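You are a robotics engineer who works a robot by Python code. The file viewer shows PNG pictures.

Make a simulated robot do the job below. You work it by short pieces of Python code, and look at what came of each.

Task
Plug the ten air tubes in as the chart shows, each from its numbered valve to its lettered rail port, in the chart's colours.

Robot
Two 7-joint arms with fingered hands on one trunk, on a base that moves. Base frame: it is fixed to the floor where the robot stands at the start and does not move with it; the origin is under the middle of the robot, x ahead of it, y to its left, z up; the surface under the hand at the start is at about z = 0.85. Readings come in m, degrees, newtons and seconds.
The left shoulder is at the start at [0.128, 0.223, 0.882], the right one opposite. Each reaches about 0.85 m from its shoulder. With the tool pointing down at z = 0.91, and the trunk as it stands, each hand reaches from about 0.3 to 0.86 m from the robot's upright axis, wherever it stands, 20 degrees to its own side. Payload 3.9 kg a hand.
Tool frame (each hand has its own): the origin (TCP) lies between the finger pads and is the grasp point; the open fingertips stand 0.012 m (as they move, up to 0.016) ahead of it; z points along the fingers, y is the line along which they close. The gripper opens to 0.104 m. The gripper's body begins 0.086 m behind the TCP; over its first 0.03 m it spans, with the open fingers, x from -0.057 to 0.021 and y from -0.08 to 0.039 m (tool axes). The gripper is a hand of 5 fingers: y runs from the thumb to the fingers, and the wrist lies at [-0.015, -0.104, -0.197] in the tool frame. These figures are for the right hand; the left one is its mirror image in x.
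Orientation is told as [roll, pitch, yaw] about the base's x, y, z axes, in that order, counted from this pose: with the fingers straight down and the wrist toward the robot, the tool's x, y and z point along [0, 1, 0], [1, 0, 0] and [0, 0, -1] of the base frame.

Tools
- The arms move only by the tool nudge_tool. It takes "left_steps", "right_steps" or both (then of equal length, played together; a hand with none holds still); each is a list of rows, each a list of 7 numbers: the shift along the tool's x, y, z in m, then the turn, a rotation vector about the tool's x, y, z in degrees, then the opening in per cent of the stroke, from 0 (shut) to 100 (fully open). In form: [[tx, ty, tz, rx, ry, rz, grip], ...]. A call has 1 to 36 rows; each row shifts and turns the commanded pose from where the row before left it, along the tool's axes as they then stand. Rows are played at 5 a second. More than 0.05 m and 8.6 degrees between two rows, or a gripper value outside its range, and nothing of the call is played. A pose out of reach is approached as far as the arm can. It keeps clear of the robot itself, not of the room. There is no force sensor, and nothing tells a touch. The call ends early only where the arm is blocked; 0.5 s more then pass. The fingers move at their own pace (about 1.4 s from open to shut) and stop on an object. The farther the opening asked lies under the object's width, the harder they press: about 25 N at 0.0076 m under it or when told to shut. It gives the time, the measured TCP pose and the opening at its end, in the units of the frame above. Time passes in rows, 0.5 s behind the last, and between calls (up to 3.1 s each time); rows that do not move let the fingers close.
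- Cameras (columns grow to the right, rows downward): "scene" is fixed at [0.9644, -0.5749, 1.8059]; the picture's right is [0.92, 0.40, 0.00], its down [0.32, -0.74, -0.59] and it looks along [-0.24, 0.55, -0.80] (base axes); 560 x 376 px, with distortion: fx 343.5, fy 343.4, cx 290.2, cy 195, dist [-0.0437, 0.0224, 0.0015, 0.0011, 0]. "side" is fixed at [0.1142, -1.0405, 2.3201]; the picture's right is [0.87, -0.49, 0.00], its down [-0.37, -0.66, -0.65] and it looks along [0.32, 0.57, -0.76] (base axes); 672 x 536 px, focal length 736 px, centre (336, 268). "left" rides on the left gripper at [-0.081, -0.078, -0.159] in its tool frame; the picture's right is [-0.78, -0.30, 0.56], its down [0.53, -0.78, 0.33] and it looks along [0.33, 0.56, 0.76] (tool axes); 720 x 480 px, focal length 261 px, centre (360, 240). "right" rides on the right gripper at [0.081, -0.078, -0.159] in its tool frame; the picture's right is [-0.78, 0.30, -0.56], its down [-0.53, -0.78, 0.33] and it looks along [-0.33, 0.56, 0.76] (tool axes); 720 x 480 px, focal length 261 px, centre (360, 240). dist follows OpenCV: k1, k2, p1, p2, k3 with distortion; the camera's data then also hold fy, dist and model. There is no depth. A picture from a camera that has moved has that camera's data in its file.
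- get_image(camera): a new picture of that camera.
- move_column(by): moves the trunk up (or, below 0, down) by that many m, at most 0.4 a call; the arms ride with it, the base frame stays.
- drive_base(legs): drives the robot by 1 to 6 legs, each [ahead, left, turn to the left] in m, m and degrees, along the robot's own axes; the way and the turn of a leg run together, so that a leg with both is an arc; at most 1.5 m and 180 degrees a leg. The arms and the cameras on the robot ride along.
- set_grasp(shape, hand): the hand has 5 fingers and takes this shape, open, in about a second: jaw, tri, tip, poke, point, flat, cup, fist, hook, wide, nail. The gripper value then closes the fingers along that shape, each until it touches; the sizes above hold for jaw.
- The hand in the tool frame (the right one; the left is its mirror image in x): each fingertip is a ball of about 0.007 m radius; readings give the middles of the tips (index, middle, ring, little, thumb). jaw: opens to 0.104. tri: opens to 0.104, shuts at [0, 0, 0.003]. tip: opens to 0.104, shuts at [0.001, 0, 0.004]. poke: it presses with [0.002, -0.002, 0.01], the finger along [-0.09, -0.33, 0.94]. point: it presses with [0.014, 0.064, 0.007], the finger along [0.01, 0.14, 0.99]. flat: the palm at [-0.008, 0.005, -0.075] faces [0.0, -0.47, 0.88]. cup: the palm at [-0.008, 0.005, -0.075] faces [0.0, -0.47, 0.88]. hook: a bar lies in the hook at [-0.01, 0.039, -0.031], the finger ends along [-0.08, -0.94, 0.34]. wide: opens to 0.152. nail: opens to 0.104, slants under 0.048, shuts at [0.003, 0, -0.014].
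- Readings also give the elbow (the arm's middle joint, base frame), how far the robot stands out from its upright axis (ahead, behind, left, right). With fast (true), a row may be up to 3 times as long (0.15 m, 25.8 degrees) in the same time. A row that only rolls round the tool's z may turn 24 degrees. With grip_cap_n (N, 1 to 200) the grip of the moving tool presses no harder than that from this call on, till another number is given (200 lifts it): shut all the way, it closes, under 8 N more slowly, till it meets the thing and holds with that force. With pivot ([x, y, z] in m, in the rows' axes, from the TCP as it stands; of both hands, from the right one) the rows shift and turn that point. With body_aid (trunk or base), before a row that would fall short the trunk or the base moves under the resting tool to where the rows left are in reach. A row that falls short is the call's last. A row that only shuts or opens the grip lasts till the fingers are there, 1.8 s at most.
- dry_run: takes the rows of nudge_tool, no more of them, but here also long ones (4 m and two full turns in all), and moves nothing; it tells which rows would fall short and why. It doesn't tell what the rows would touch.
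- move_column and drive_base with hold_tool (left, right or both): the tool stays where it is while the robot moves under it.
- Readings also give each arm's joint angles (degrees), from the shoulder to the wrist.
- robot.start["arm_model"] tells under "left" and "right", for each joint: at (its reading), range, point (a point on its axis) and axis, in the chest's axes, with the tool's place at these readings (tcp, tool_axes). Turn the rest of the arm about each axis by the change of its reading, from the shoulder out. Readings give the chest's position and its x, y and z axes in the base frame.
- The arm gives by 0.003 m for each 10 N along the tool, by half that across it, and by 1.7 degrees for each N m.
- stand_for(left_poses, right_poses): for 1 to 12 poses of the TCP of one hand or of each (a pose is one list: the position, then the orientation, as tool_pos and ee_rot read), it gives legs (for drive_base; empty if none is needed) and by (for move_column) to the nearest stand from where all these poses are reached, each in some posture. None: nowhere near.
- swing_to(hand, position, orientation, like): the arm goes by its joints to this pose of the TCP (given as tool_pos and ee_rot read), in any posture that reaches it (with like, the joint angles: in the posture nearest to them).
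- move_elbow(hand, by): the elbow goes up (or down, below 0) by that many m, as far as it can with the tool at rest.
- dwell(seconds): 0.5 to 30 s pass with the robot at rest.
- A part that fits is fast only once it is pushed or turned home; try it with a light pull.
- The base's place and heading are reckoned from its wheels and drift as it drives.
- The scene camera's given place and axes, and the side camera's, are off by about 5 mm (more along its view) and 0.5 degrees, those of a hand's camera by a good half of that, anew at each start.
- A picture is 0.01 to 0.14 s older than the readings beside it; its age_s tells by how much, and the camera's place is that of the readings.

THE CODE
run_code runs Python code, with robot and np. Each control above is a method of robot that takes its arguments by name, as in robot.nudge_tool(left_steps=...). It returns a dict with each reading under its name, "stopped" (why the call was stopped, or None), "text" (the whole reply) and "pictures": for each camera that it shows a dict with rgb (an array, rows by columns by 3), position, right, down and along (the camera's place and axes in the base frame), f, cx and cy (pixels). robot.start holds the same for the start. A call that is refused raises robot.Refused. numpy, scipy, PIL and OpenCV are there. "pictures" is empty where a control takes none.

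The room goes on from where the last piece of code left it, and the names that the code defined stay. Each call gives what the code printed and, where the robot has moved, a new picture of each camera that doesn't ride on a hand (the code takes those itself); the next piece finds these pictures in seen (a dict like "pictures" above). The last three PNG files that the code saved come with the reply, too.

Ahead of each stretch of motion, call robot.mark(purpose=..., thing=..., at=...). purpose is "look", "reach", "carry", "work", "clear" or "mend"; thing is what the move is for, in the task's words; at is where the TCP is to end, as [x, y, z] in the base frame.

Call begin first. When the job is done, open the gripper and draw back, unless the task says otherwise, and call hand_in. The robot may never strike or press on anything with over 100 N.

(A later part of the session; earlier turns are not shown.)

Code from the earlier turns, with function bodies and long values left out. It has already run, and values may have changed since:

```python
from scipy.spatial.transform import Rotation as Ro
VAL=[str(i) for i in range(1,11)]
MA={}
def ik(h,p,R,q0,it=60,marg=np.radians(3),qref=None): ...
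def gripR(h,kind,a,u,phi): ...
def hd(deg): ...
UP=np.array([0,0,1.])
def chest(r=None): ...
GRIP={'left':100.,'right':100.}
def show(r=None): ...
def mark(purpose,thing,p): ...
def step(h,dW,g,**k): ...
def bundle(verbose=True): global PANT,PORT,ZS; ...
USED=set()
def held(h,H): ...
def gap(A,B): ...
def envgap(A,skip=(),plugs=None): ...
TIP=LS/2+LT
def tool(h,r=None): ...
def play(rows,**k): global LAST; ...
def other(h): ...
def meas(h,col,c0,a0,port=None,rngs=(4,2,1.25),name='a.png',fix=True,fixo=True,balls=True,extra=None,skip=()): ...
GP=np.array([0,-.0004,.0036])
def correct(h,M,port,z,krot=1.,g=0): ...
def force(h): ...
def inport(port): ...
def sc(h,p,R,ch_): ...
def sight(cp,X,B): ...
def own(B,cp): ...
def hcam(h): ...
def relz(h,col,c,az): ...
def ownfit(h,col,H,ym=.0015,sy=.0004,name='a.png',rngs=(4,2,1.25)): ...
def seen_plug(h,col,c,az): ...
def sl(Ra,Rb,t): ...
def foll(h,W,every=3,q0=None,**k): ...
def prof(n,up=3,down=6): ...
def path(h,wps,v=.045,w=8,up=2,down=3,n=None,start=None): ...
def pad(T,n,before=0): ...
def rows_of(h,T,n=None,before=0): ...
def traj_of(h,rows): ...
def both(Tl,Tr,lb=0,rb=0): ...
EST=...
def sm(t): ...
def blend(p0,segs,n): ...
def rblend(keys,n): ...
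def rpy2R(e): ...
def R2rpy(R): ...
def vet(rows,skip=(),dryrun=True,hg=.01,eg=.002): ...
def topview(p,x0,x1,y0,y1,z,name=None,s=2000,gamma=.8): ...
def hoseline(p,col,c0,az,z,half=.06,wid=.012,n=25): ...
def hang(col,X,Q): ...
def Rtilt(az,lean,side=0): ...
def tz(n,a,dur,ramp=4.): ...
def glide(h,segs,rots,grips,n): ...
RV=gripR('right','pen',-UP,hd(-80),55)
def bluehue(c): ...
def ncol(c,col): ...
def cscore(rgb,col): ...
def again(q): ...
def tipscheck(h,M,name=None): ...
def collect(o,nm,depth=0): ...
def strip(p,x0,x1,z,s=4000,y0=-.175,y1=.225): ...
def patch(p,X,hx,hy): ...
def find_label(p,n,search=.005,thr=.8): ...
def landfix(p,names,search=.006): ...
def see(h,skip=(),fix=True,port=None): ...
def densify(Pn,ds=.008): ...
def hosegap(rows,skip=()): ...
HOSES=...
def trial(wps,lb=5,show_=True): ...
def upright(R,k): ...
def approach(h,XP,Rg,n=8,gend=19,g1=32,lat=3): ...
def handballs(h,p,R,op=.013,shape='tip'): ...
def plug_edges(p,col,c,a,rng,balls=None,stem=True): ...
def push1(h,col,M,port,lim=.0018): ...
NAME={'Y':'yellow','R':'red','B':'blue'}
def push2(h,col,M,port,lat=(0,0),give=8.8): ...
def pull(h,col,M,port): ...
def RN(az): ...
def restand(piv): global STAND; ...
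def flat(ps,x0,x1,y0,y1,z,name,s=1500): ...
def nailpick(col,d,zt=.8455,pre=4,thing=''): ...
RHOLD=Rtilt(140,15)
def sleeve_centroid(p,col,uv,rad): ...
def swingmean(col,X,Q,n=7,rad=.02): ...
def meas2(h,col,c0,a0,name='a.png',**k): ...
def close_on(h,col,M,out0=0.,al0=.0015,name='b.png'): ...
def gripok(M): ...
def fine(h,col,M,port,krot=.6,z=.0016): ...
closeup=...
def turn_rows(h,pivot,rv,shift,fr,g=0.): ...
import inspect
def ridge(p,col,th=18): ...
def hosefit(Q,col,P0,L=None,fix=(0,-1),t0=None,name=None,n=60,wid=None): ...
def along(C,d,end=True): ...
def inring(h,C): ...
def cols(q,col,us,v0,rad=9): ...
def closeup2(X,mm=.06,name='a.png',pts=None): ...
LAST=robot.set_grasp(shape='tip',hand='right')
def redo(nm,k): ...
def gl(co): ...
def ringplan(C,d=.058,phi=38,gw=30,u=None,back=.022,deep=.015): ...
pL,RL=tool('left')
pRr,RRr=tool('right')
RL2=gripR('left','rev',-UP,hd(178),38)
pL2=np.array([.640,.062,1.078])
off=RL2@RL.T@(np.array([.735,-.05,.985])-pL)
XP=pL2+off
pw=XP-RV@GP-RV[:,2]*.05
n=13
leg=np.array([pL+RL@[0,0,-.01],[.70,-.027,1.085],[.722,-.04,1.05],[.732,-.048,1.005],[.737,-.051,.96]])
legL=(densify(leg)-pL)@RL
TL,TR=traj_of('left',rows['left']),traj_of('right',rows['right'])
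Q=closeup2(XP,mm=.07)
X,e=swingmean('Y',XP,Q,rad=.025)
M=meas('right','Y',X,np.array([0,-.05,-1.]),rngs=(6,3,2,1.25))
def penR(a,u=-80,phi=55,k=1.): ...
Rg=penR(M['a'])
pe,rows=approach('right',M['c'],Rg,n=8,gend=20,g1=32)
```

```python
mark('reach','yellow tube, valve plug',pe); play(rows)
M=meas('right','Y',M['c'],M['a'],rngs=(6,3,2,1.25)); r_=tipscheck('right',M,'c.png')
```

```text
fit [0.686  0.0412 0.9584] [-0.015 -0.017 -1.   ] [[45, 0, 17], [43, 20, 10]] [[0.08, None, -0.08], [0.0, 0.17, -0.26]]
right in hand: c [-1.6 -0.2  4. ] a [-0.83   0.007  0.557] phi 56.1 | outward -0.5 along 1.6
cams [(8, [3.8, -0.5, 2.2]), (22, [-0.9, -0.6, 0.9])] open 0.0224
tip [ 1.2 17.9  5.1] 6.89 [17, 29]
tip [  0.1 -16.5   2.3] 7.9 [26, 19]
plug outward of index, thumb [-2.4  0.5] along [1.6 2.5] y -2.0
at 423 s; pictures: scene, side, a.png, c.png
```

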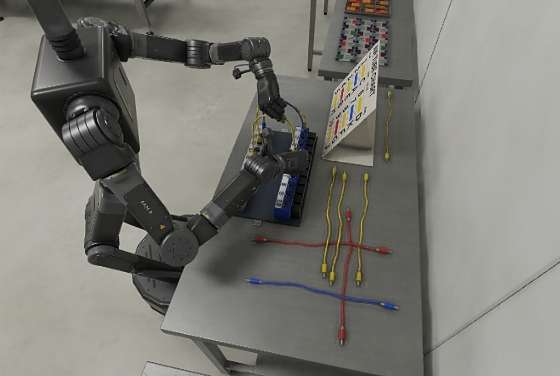

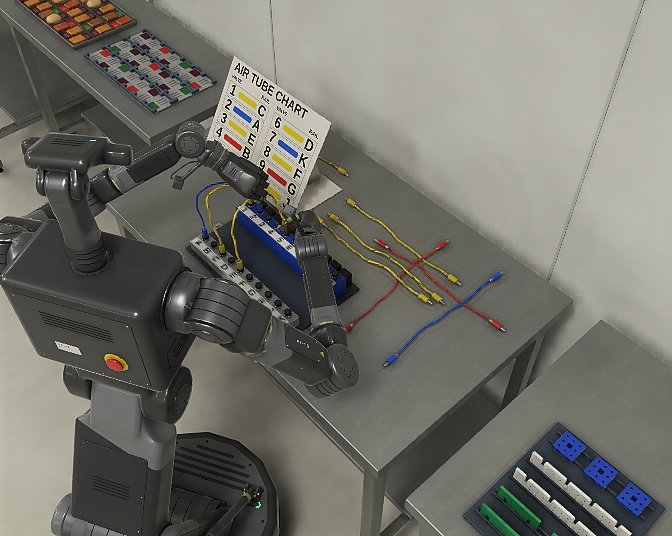

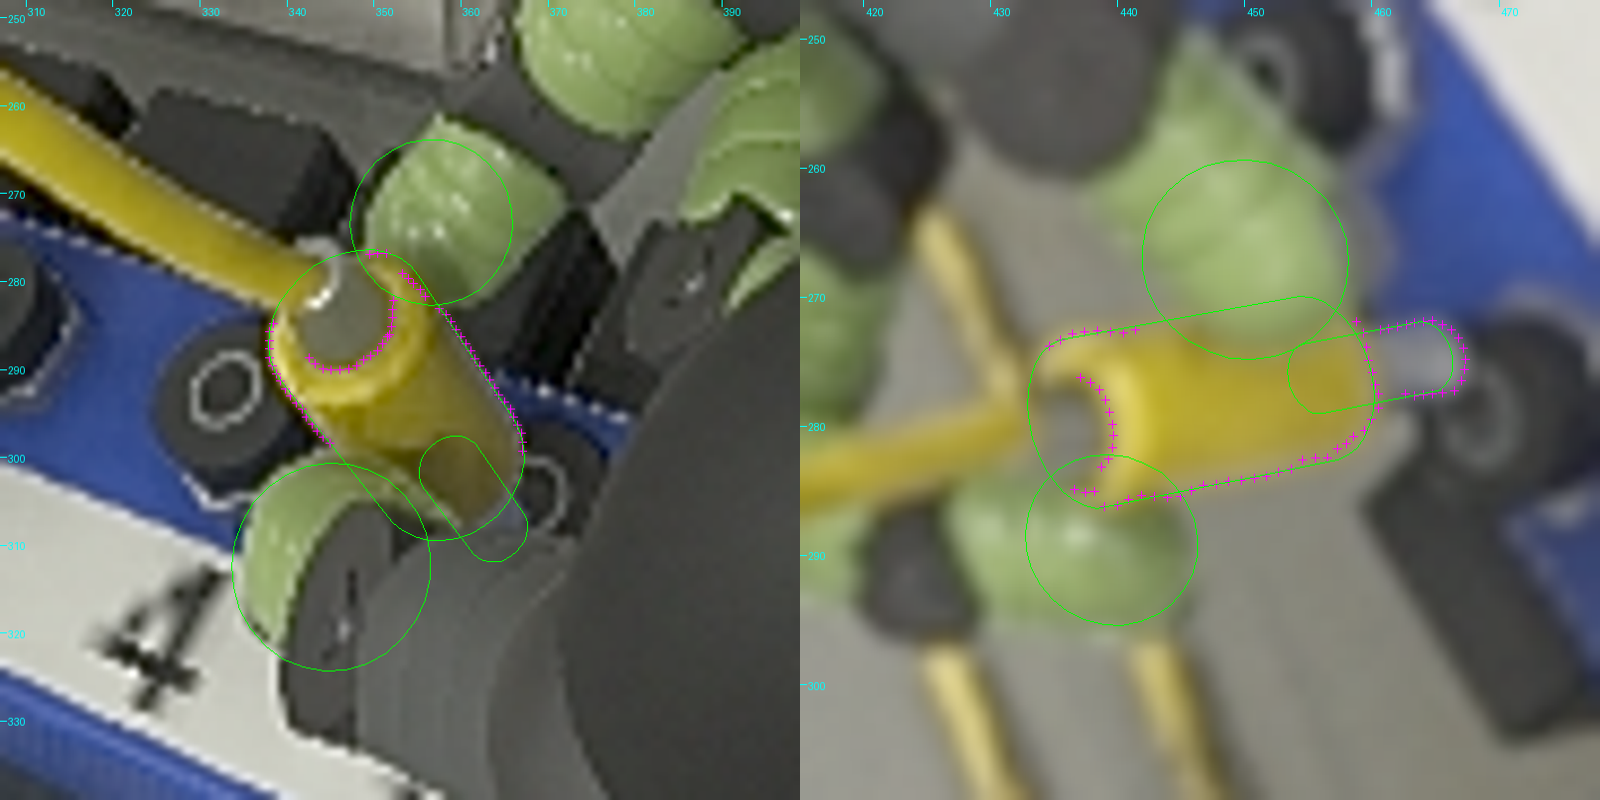

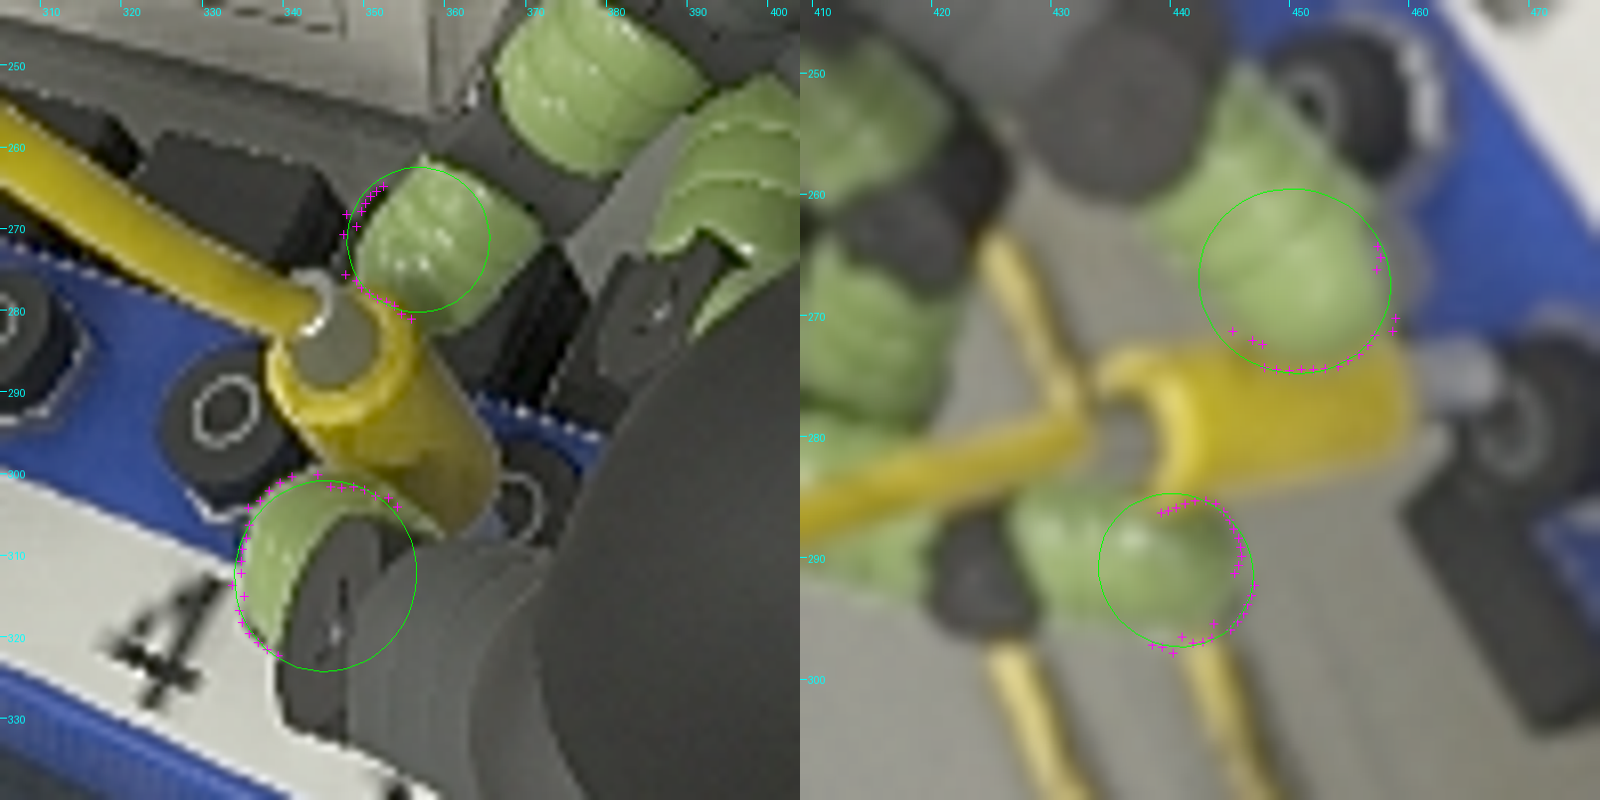

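```python
M=close_on('right','Y',M,out0=0.,al0=.001); print(gripok(M),LAST['right_fingertips'])
```

```text
shift [-0.2 -0.6 -0.6]
fit [0.6875 0.0413 0.9591] [-0.016 -0.011 -1.   ] [[39, 0, 17], [34, 21, 10]] [[-0.01, None, -0.05], [-0.01, 0.07, -0.25]]
right in hand: c [-0.3  1.6  3.7] a [-0.826  0.006  0.563] phi 55.7 | outward -0.1 along 0.4
cams [(8, [1.8, -0.3, 1.5]), (24, [-0.9, -0.6, 0.9])] open 0.0129
plug moved [1.6 0.1 0.8]
True [[0.0011, 0.0116, 0.0039], [-0.0074, -0.0042, -0.0529], [-0.0252, -0.007, -0.0612], [-0.0357, -0.0076, -0.0669], [-0.0002, -0.0111, 0.002]]
at 428 s; pictures: scene, side, b.png
```

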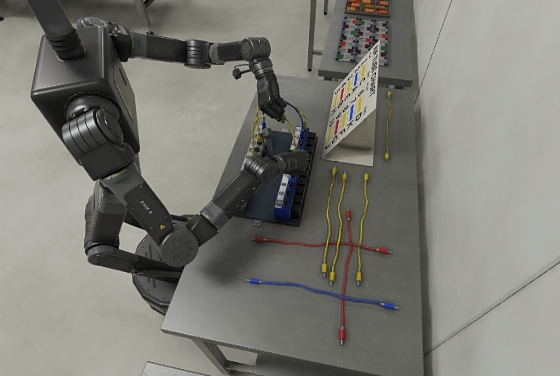

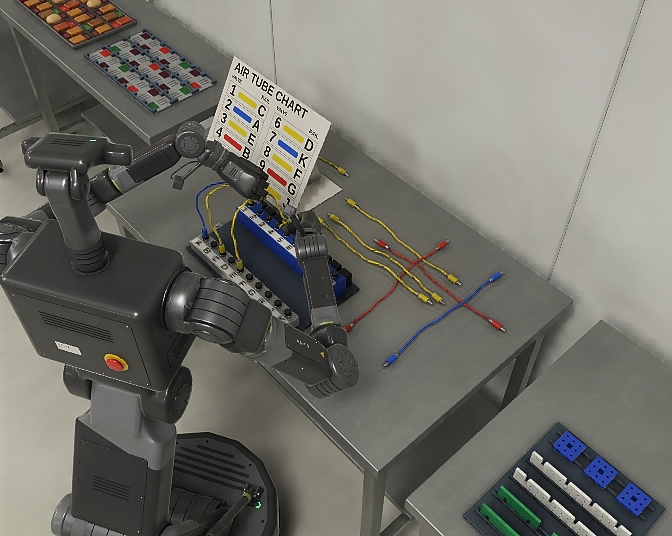

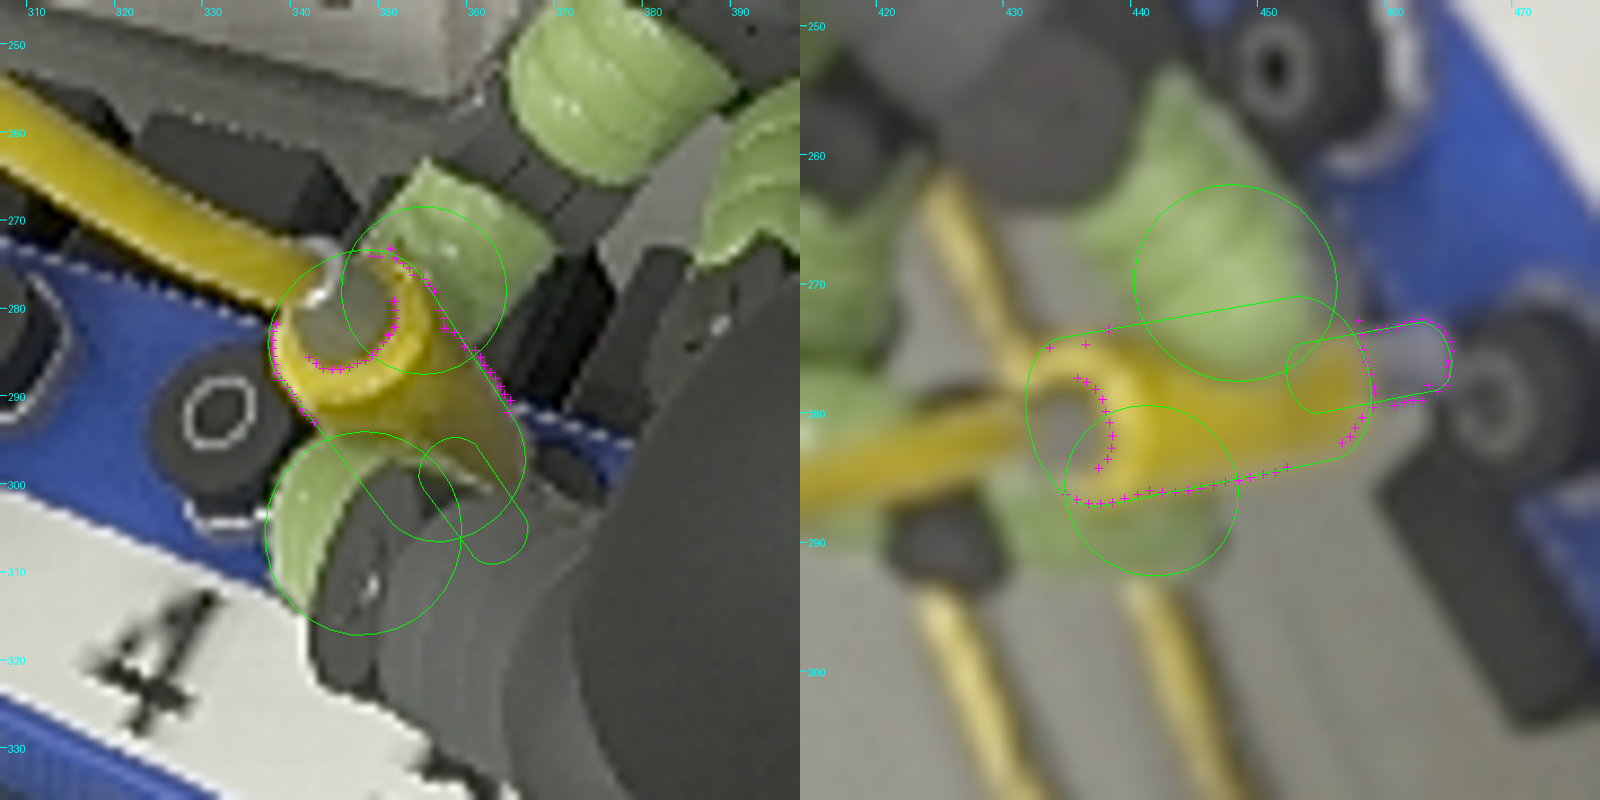

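```python
pe,Re,_=correct('right',M,'3',.0035,krot=1.); pa,Ra=tool('right'); pL,RL=tool('left'); n=8
rows={'right':glide('right',[(pe-pa-UP*0,0,n,4),(UP*.008,0,4,2),(-UP*.008,4,4,2)],[(Re,0,n,4)],[(n,0)],n),
      'left':glide('left',[(np.array([.648,.084,1.062])-pL,0,n,4)],[],[(n,0)],n)}
ok=vet(rows); hg=hosegap(rows)
if ok and hg>.005:
    mark('carry','yellow tube to valve 3',pe); play(rows); EST['right']=(pe,Re)
    M=meas('right','Y',*held('right',M['H']),port='3',rngs=(6,3,2,1.25))
```

```text
8 rows; hands gap 0.012 at 7 env {'right': (0.02, 7), 'left': (0.116, 7)}
  right margin 40.0 joint 4 jump 3.0 min|q6| 41.0 err 0.0002 end [25, 23, -30, 94, 30, -41, 70] row max 0.017 0.2
  left margin 35.0 joint 2 jump 1.0 min|q6| 67.0 err 0.0001 end [61, 13, -53, 82, 80, -67, -82] row max 0.006 0.0
  hoses {'right': (0.027, 7, '2'), 'left': (0.04, 7, '2')}
fit [0.6927 0.1208 0.9522] [ 0.02  -0.012 -1.   ] [[25, 0, 17], [36, 17, 13]] [[0.1, None, 0.04], [-0.06, 0.1, -0.21]]
right in hand: c [-0.8  2.   4.2] a [-0.831  0.026  0.556] phi 56.2 | outward 0.1 along 1.0
tip - port [1.  0.4 2.4] tilt 1.3 cams [(1, [1.8, 1.5, 1.6]), (24, [-0.3, 0.2, 0.0])] open 0.012
at 430 s; pictures: scene, side, a.png
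```

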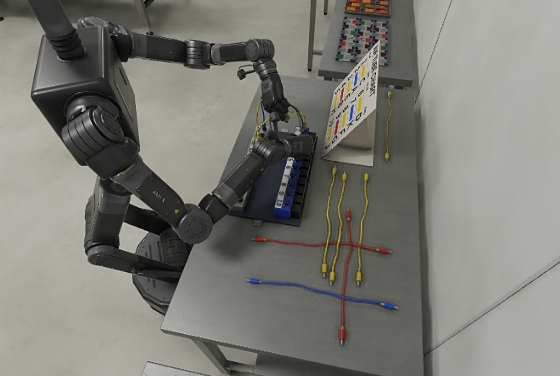

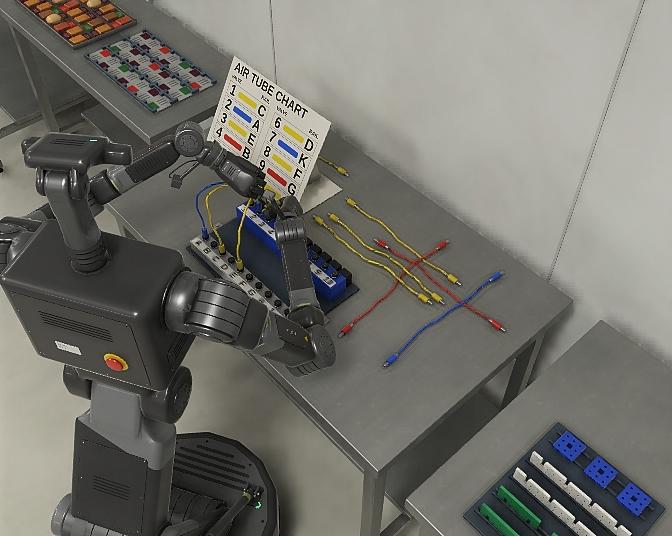

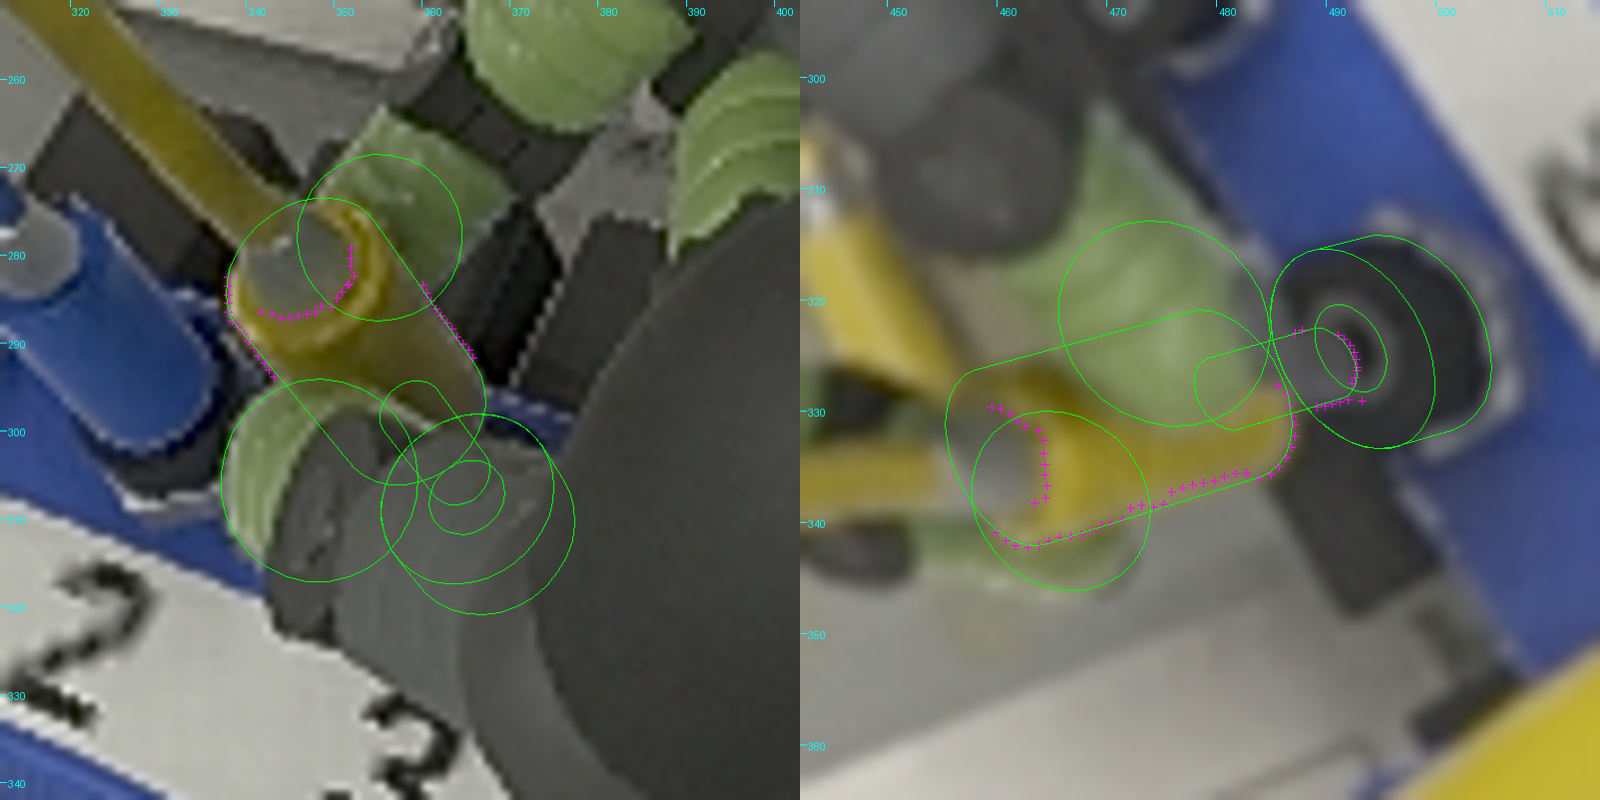

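```python
def thumbaxis(h):
    R=tool(h)[1]; w=np.cross(R[:,1],UP); return w/np.linalg.norm(w)
def enter(h,col,M,port,depth=.0095,roll=0.,name='a.png'):
    e=M['err']; pa,Ra=tool(h); mark('work',f'{NAME[col]} tube into '+('valve ' if port in VAL else 'port ')+port,pa-UP*(e[2]+.013))
    z=depth+e[2]-.0007; r0=step(h,(-e[0]*.85,-e[1]*.85,-.0007),0); sv=EST[h]; EST[h]=(pa+Ra@np.array(r0[:3]),Ra)
    r=[r0]+turn_rows(h,tool(h)[0]+Ra@GP+UP*-.02,thumbaxis(h)*roll,(0,0,-z),[.19,.27,.27,.27]); EST[h]=sv
    play({h:r},grip_cap_n=25)
    M=meas(h,col,PORT[port]+UP*(TIP-.006),M['a'],port=port,fix=False,fixo=False,rngs=(6,3,2,1.25),name=name); M['give']=force(h); return M
def home(h,col,M,port,roll=3.,lat=(0,0),give=9.5):
    z=(.0127+M['err'][2])+(give-M['give'][2])*1e-3; print('push',round(z*1e3,1)); pa,Ra=tool(h)
    play({h:turn_rows(h,pa+Ra@GP,thumbaxis(h)*roll,(lat[0],lat[1],-z),[.24,.3,.27,.19])})
    M=meas(h,col,PORT[port]+UP*.0145,M['a'],port=port,fix=False,fixo=False,extra=inport(port),name='b.png',rngs=(6,3,2,1.25)); M['give']=force(h); return M
pa,Ra=tool('right'); print([round(gap(handballs('right',pa-UP*k,Ra),handballs('left',*tool('left'))),3) for k in(0,.01,.02,.025)])
M=enter('right','Y',M,'3')
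```

```text
[np.float64(0.01), np.float64(0.006), np.float64(0.002), np.float64(0.001)]
fit [0.6922 0.1202 0.9436] [-0.021  0.013 -1.   ] [[32, 0, 17], [43, 0, 13]] [[0.14, None, -0.04], [0.05, None, -0.28]]
right in hand: c [0.2 1.9 3.7] a [-0.815 -0.014  0.579] phi 54.6 | outward 0.2 along -0.2
tip - port [-0.5  0.5 -6.2] tilt 1.4 cams [(2, [1.8, 2.2, 1.5]), (22, [-0.3, 0.2, 0.1])] open 0.0109
give [ 0.5 -0.3  2.2] turn [ 0.23 -0.22  0.  ]
at 431 s; pictures: scene, side, a.png
```

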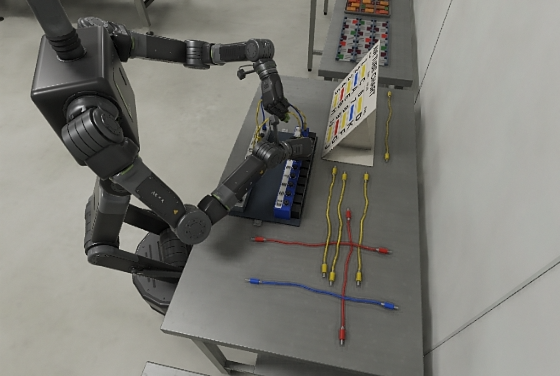

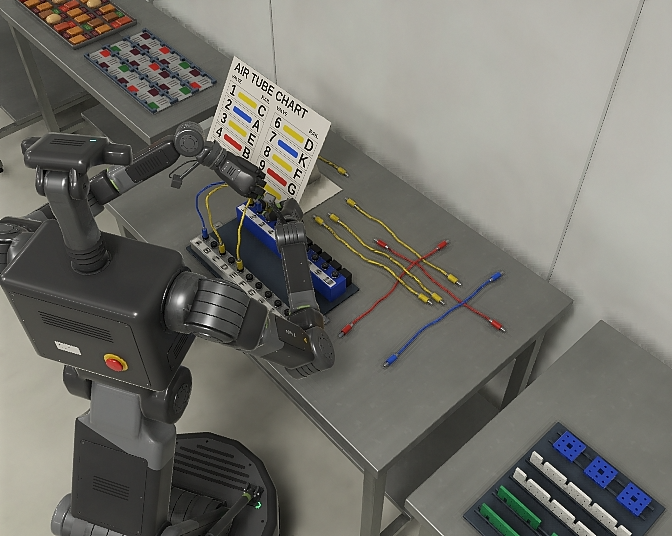

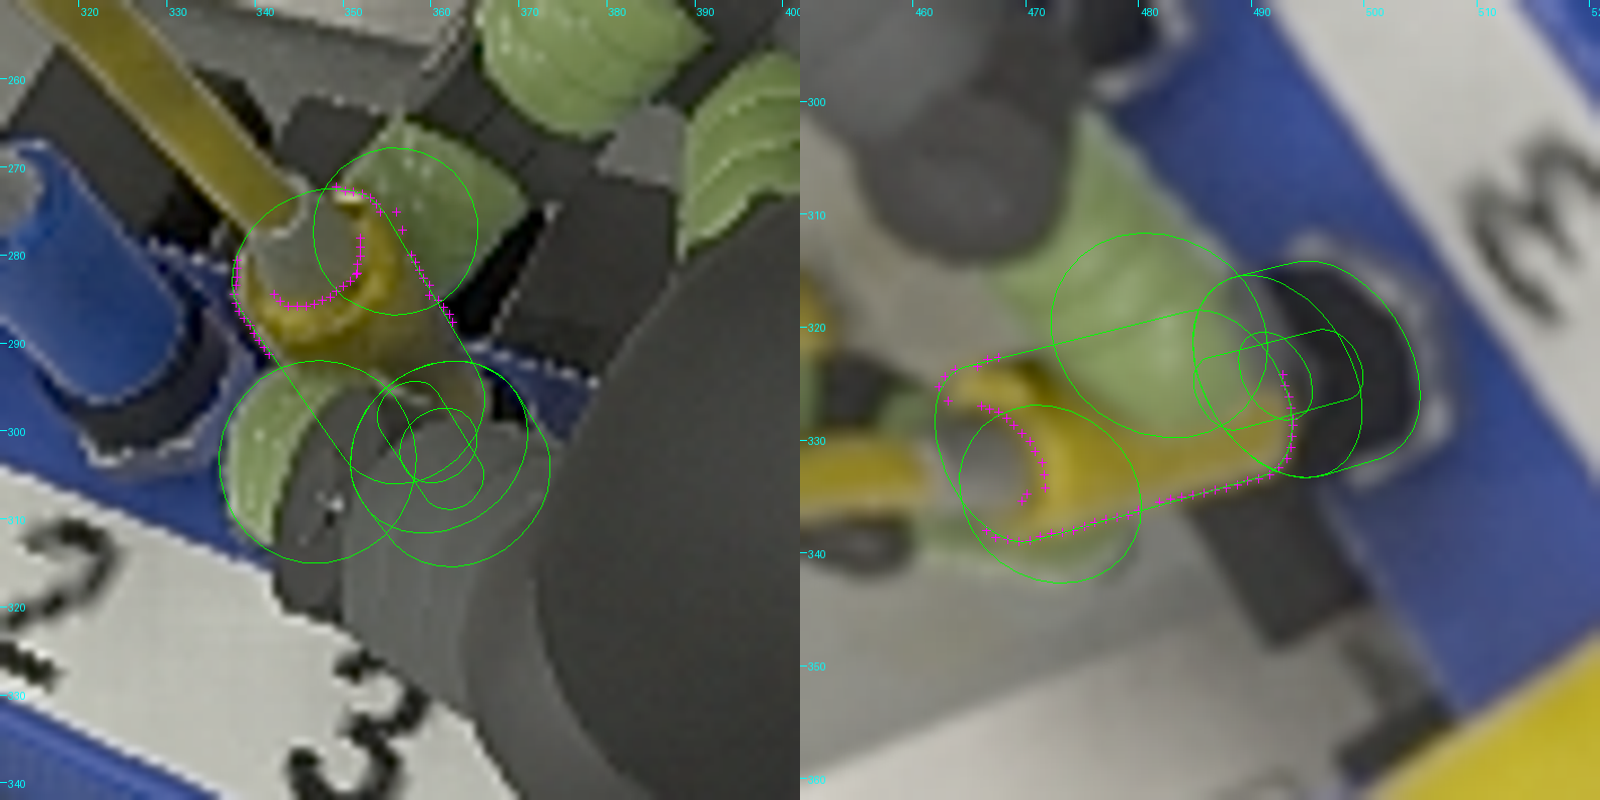

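```python
def home(h,col,M,port,roll=3.,lat=(0,0),give=9.5,oth=None):
    z=(.0127+M['err'][2])+(give-M['give'][2])*1e-3; print('push',round(z*1e3,1)); pa,Ra=tool(h)
    rows={h:turn_rows(h,pa+Ra@GP,thumbaxis(h)*roll,(lat[0],lat[1],-z),[.24,.3,.27,.19])}
    if oth is not None: rows[other(h)]=turn_rows(other(h),pa,(0,0,0),oth,[.35,.4,.2,.05],GRIP[other(h)])
    Tj={k:traj_of(k,rows[k]) for k in rows}; gp=min(gap(*[handballs(k,*((Tj[k][0][i],Tj[k][1][i]) if k in Tj else tool(k))) for k in('left','right')]) for i in range(4)); print('hands gap',round(gp,3))
    if gp<.005: return M
    play(rows)
    M=meas(h,col,PORT[port]+UP*.0145,M['a'],port=port,fix=False,fixo=False,extra=inport(port),name='b.png',rngs=(6,3,2,1.25)); M['give']=force(h); return M
M=home('right','Y',M,'3',roll=2.5,lat=(-.0004,0),oth=(.004,.016,.002)); closeup(M,'3','c.png')
```

```text
push 13.8
hands gap 0.009
fit [0.6923 0.1207 0.9369] [-0.044 -0.044 -0.998] [[38, 0, 16], [13, 0, 12]] [[-0.0, None, 0.03], [0.03, None, 0.0]]
right in hand: c [1.6 1.8 2.8] a [-0.846 -0.098  0.524] phi 58.2 | outward 0.2 along -2.0
tip - port [ -1.   -0.5 -12.9] tilt 3.5 cams [(2, [1.0, 0.7, 0.8]), (18, [0.6, -0.9, 0.6])] open 0.0114
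give [1.2 0.1 7.5] turn [ 0.88 -0.59  0.01]
at 432 s; pictures: scene, side, b.png, c.png
```

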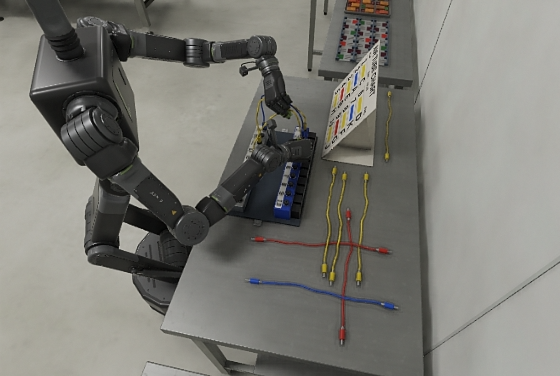

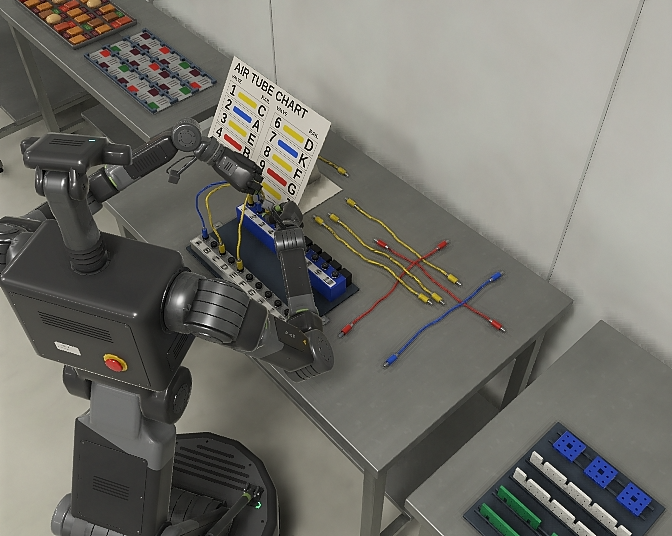

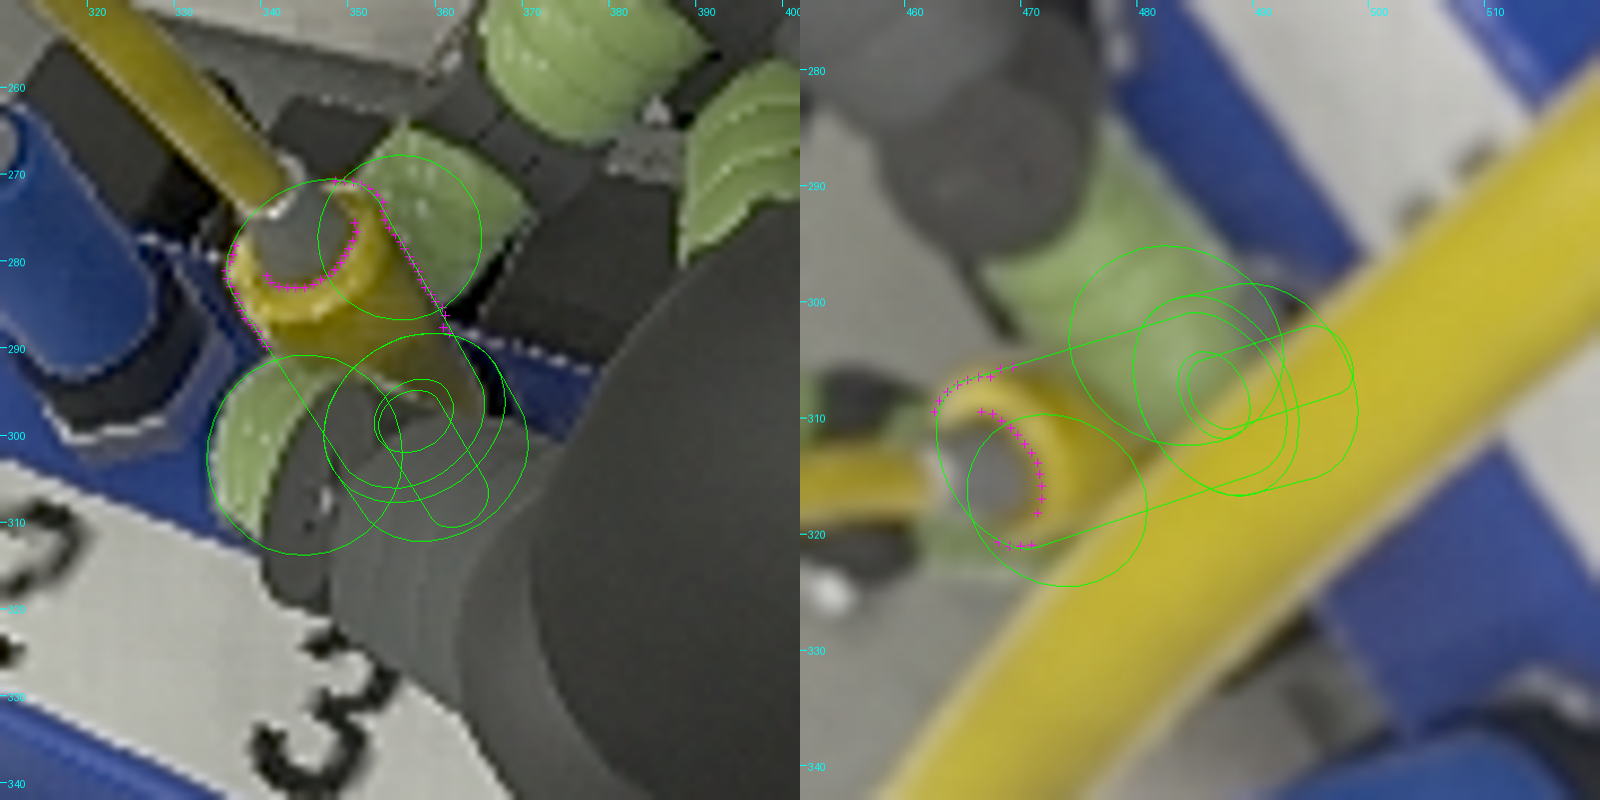

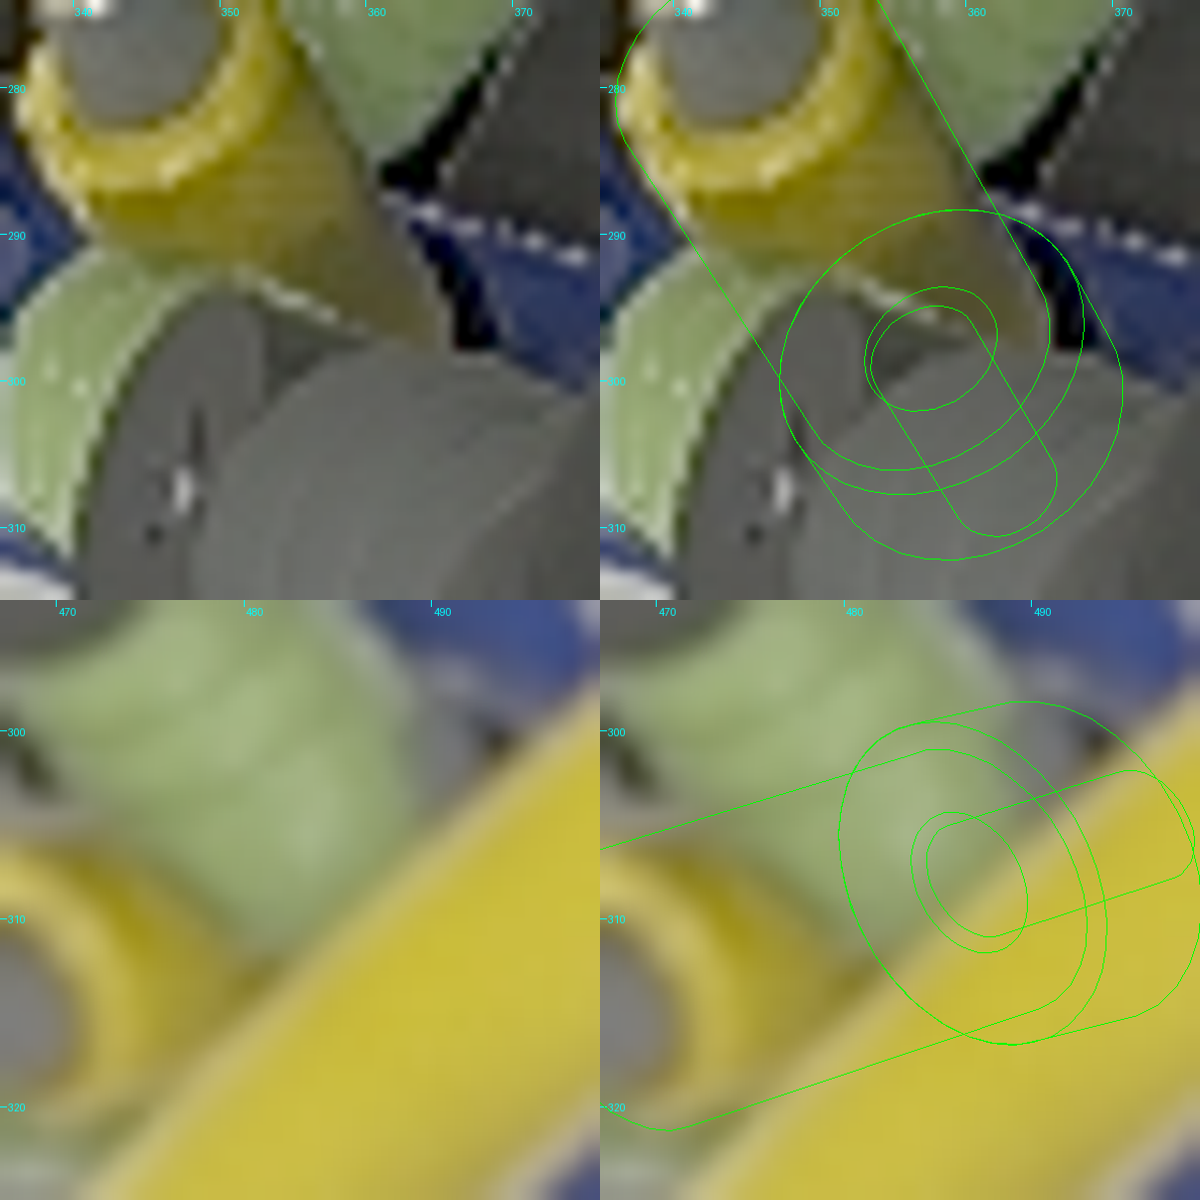

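```python
def pull(h,col,M,port,ex=.0055,roll=0.):
    z=M['give'][2]*1e-3+ex; mark('work',f'{NAME[col]} tube in '+('valve ' if port in VAL else 'port ')+port+', light pull',tool(h)[0]+UP*z); pa,Ra=tool(h)
    play({h:turn_rows(h,pa+Ra@GP,thumbaxis(h)*roll,(0,0,z),[.37,.37,.26])})
    M=meas(h,col,PORT[port]+UP*.0135,M['a'],port=port,fix=False,fixo=False,extra=inport(port),name='c.png',rngs=(5,3,2,1.25)); M['give']=force(h); return M
M=pull('right','Y',M,'3',roll=-2.5)
```

```text
fit [0.6914 0.12   0.9375] [ 0.019 -0.025 -1.   ] [[24, 0, 17], [12, 0, 12]] [[-0.06, None, -0.05], [0.18, None, 0.0]]
right in hand: c [-0.5  1.6  3.3] a [-0.836  0.021  0.548] phi 56.8 | outward -0.5 along 0.3
tip - port [ -0.2  -0.6 -12.3] tilt 1.8 cams [(2, [2.1, 2.1, 1.8]), (19, [-0.8, 0.3, -0.6])] open 0.0109
give [ 0.3  0.3 -2.7] turn [-0.15 -0.2   0.02]
at 433 s; pictures: scene, side, c.png
```

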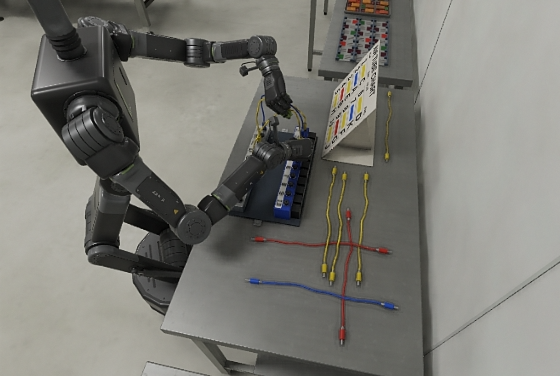

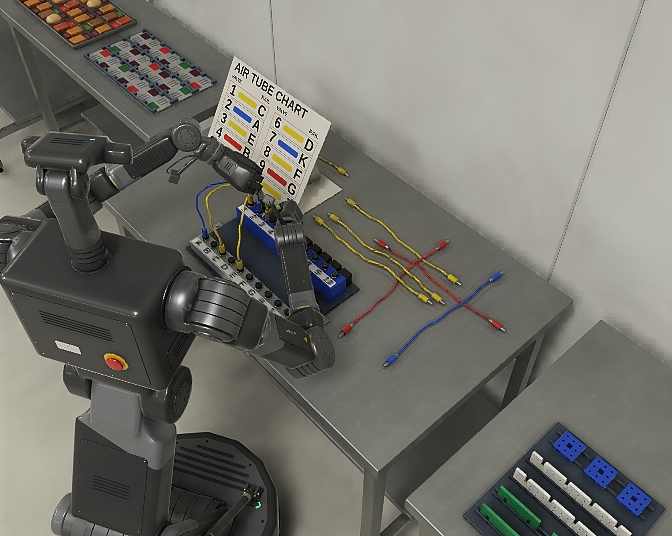

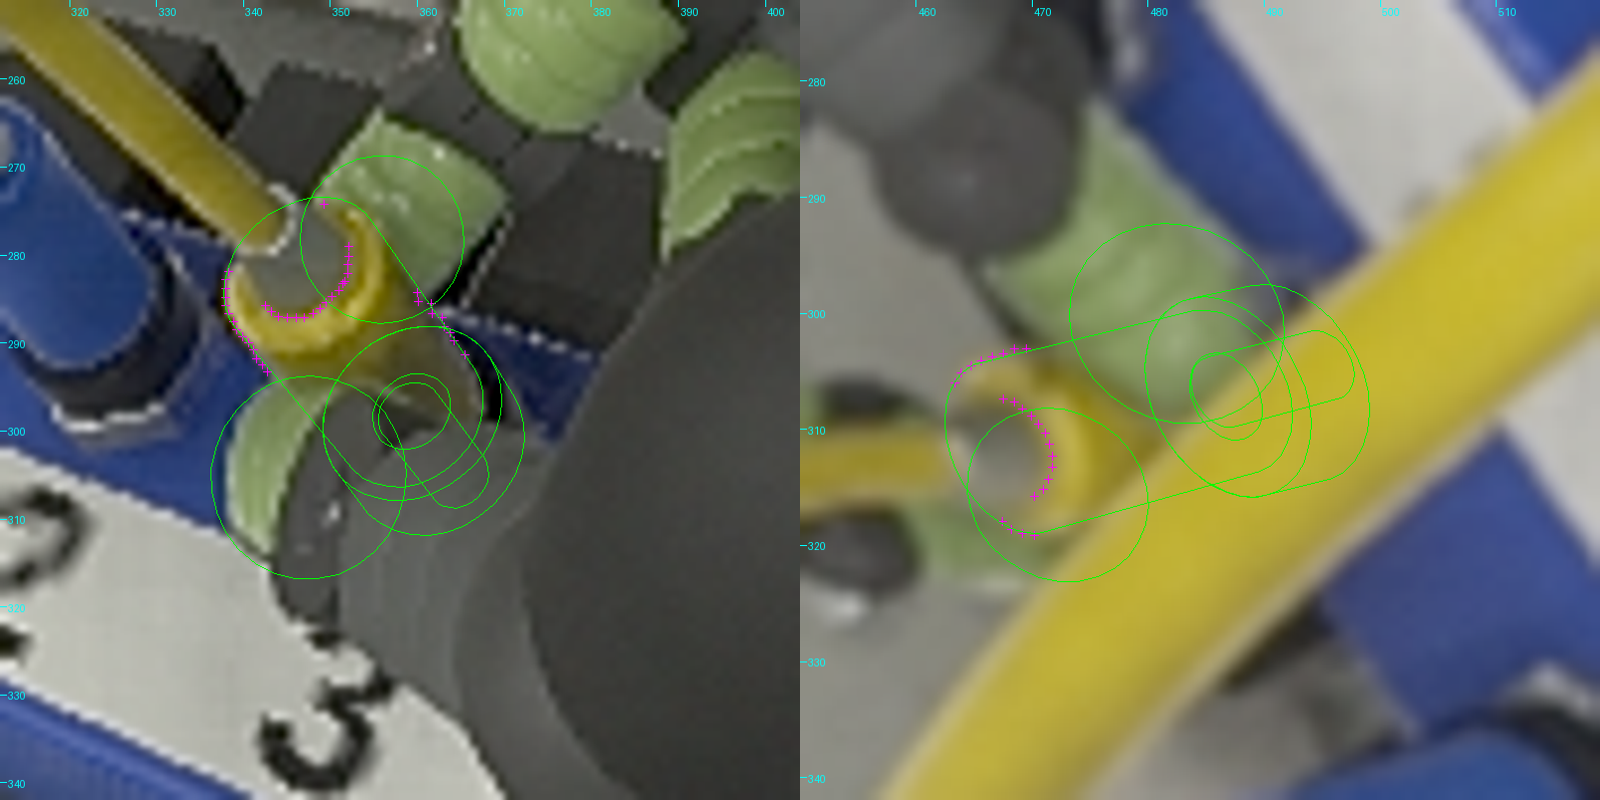

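```python
USED.add('3')
print(HOSES['1'][::5].round(3)); print(HOSES['2'][::5].round(3))
HOSES['3']=densify([PORT['E']+UP*.03,PORT['E']+[0,0,.08],[.555,.052,1.04],[.60,.075,1.075],[.65,.10,1.065],[.685,.117,1.01],PORT['3']+UP*.03])
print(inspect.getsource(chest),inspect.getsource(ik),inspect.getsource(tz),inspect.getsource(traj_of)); print(chest())
RG=Ro.from_rotvec(np.radians([-3,0,0])).as_matrix()@gripR('left','rev',-UP,hd(178),55)
for u in(160,170,178,186,195,205):
    R_=Ro.from_rotvec(hd(u)*np.radians(4)).as_matrix()@gripR('left','rev',-UP,hd(u),55); p_=PORT['B']+UP*.0135-R_@GP
    print(u,[round(envgap(handballs('left',p_,R_,op),skip=('B',)),4) for op in(.011,.02)],[round(gap(handballs('left',p_,R_,.02),np.c_[H,np.full(len(H),.0025)]),3) for H in HOSES.values()])
```

```text
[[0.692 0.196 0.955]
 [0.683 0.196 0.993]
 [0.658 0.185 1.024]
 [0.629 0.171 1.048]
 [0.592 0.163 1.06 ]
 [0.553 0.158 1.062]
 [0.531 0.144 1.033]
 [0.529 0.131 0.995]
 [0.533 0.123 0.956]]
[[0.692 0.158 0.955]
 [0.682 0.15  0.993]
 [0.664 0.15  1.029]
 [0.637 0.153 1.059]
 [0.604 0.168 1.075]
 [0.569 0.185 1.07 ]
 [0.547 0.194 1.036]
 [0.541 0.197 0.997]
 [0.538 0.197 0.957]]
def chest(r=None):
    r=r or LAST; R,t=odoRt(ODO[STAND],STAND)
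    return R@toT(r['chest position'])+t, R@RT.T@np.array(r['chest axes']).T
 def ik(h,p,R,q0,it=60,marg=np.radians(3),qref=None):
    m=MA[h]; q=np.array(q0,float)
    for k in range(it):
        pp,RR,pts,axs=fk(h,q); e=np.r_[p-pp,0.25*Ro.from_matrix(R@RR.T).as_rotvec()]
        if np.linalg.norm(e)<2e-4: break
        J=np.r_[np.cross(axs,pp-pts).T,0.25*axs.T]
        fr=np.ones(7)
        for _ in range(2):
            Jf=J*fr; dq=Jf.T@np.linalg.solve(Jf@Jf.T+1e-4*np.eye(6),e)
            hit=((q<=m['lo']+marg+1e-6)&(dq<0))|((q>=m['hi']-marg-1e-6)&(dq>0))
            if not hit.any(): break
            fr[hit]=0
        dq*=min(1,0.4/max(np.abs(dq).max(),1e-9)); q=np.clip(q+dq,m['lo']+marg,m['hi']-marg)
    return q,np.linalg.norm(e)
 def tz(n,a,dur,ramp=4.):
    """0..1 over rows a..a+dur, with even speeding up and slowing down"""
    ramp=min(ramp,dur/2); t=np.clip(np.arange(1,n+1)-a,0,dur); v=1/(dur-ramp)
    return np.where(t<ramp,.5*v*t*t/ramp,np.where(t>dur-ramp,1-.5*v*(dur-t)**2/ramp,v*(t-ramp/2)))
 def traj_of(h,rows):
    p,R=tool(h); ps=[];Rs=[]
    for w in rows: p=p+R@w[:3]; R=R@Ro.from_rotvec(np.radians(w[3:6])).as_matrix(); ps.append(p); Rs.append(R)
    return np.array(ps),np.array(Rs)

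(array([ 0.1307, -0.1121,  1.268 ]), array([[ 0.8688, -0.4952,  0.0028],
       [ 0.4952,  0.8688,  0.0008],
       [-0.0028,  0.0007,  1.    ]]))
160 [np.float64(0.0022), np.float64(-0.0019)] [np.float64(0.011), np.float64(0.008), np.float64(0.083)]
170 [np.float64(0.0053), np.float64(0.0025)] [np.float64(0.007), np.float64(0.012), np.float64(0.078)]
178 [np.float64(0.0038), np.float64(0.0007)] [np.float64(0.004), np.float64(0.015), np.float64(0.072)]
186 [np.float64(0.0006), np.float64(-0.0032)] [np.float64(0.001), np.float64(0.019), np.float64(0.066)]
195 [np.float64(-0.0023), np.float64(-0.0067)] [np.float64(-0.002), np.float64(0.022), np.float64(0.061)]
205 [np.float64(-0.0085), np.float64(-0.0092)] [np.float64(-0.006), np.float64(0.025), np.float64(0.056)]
at 433 s; pictures: none, as the robot has not moved
```

```python
def revR(u=176,phi=55,roll=3.,a=-UP): return Ro.from_rotvec(hd(u)*np.radians(roll)).as_matrix()@gripR('left','rev',a,hd(u),phi)
def reach(h,p,R,q0=None):
    ch_=chest(); q,e=ik(h,ch_[1].T@(p-ch_[0]),ch_[1].T@R,np.radians(LAST[h+'_joint angles'] if q0 is None else q0),it=150,marg=np.radians(1)); m=MA[h]; return np.degrees(q).round().astype(int).tolist(),round(float(e),4),round(float(np.degrees(np.minimum(q-m['lo'],m['hi']-q)).min()))
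RB=revR(172); XP=np.array([.475,.158,1.0]); pwL=XP-RB@GP-RB[:,2]*.05
print(reach('left',pwL,RB),reach('right',XP+[.051,-.044,.256],RHOLD,[53,39,-29,70,98,-85,-5]))
pL,RL=tool('left'); EST['right']=None; see('right',fix=False); pa,Ra=tool('right')
ph=np.array([.717,-.250,.893]); n=20
sv=GRIP['right']; GRIP['right']=100
rows={'right':glide('right',[(-Ra[:,2]*.06+UP*.03,0,7,3.5),(np.r_[(ph-pa+Ra[:,2]*.06)[:2],0],2,15,5),(UP*(ph[2]-pa[2]+Ra[2,2]*.06-.03),9,11,5)],[(RN(0),1,18,4)],[(4,100),(12,17),(n,17)],n),
      'left':glide('left',[(-RL[:,2]*.04+UP*.025,1,7,3.5),(np.r_[(pwL-pL+RL[:,2]*.04)[:2],0],4,13,5),(UP*(pwL[2]-pL[2]+RL[2,2]*.04-.025),12,8,4)],[(RB,4,14,5)],[(1,35),(12,35),(n,45)],n)}
GRIP['right']=sv
ok=vet(rows,skip=('3',)); hosegap(rows,skip=('3',)); 
Tj=traj_of('left',rows['left']); print([round(float(gap(handballs('left',p,R,.035),np.c_[HOSES['3'],np.full(len(HOSES['3']),.0025)])),3) for p,R in zip(*Tj)])
```

```text
([25, 55, -35, 123, 101, -50, -109], 0.0, 21) ([85, 22, -49, 107, 70, -98, 60], 0.0001, 17)
20 rows; hands gap 0.012 at 0 env {'right': (0.007, 0), 'left': (0.107, 0)}
  right margin 1.0 joint 6 jump 18.0 min|q6| 39.0 err 0.0002 end [56, 51, -71, 87, 53, -114, 152] row max 0.033 7.9
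  left margin 18.0 joint 4 jump 5.0 min|q6| 54.0 err 0.0001 end [21, 52, -30, 123, 98, -54, -108] row max 0.026 2.0
  hoses {'right': (0.056, 0, '2'), 'left': (0.018, 0, '2')}
[0.011, 0.011, 0.011, 0.012, 0.018, 0.025, 0.031, 0.037, 0.048, 0.064, 0.084, 0.105, 0.123, 0.135, 0.142, 0.143, 0.141, 0.138, 0.137, 0.137]
at 433 s; pictures: scene, side
```

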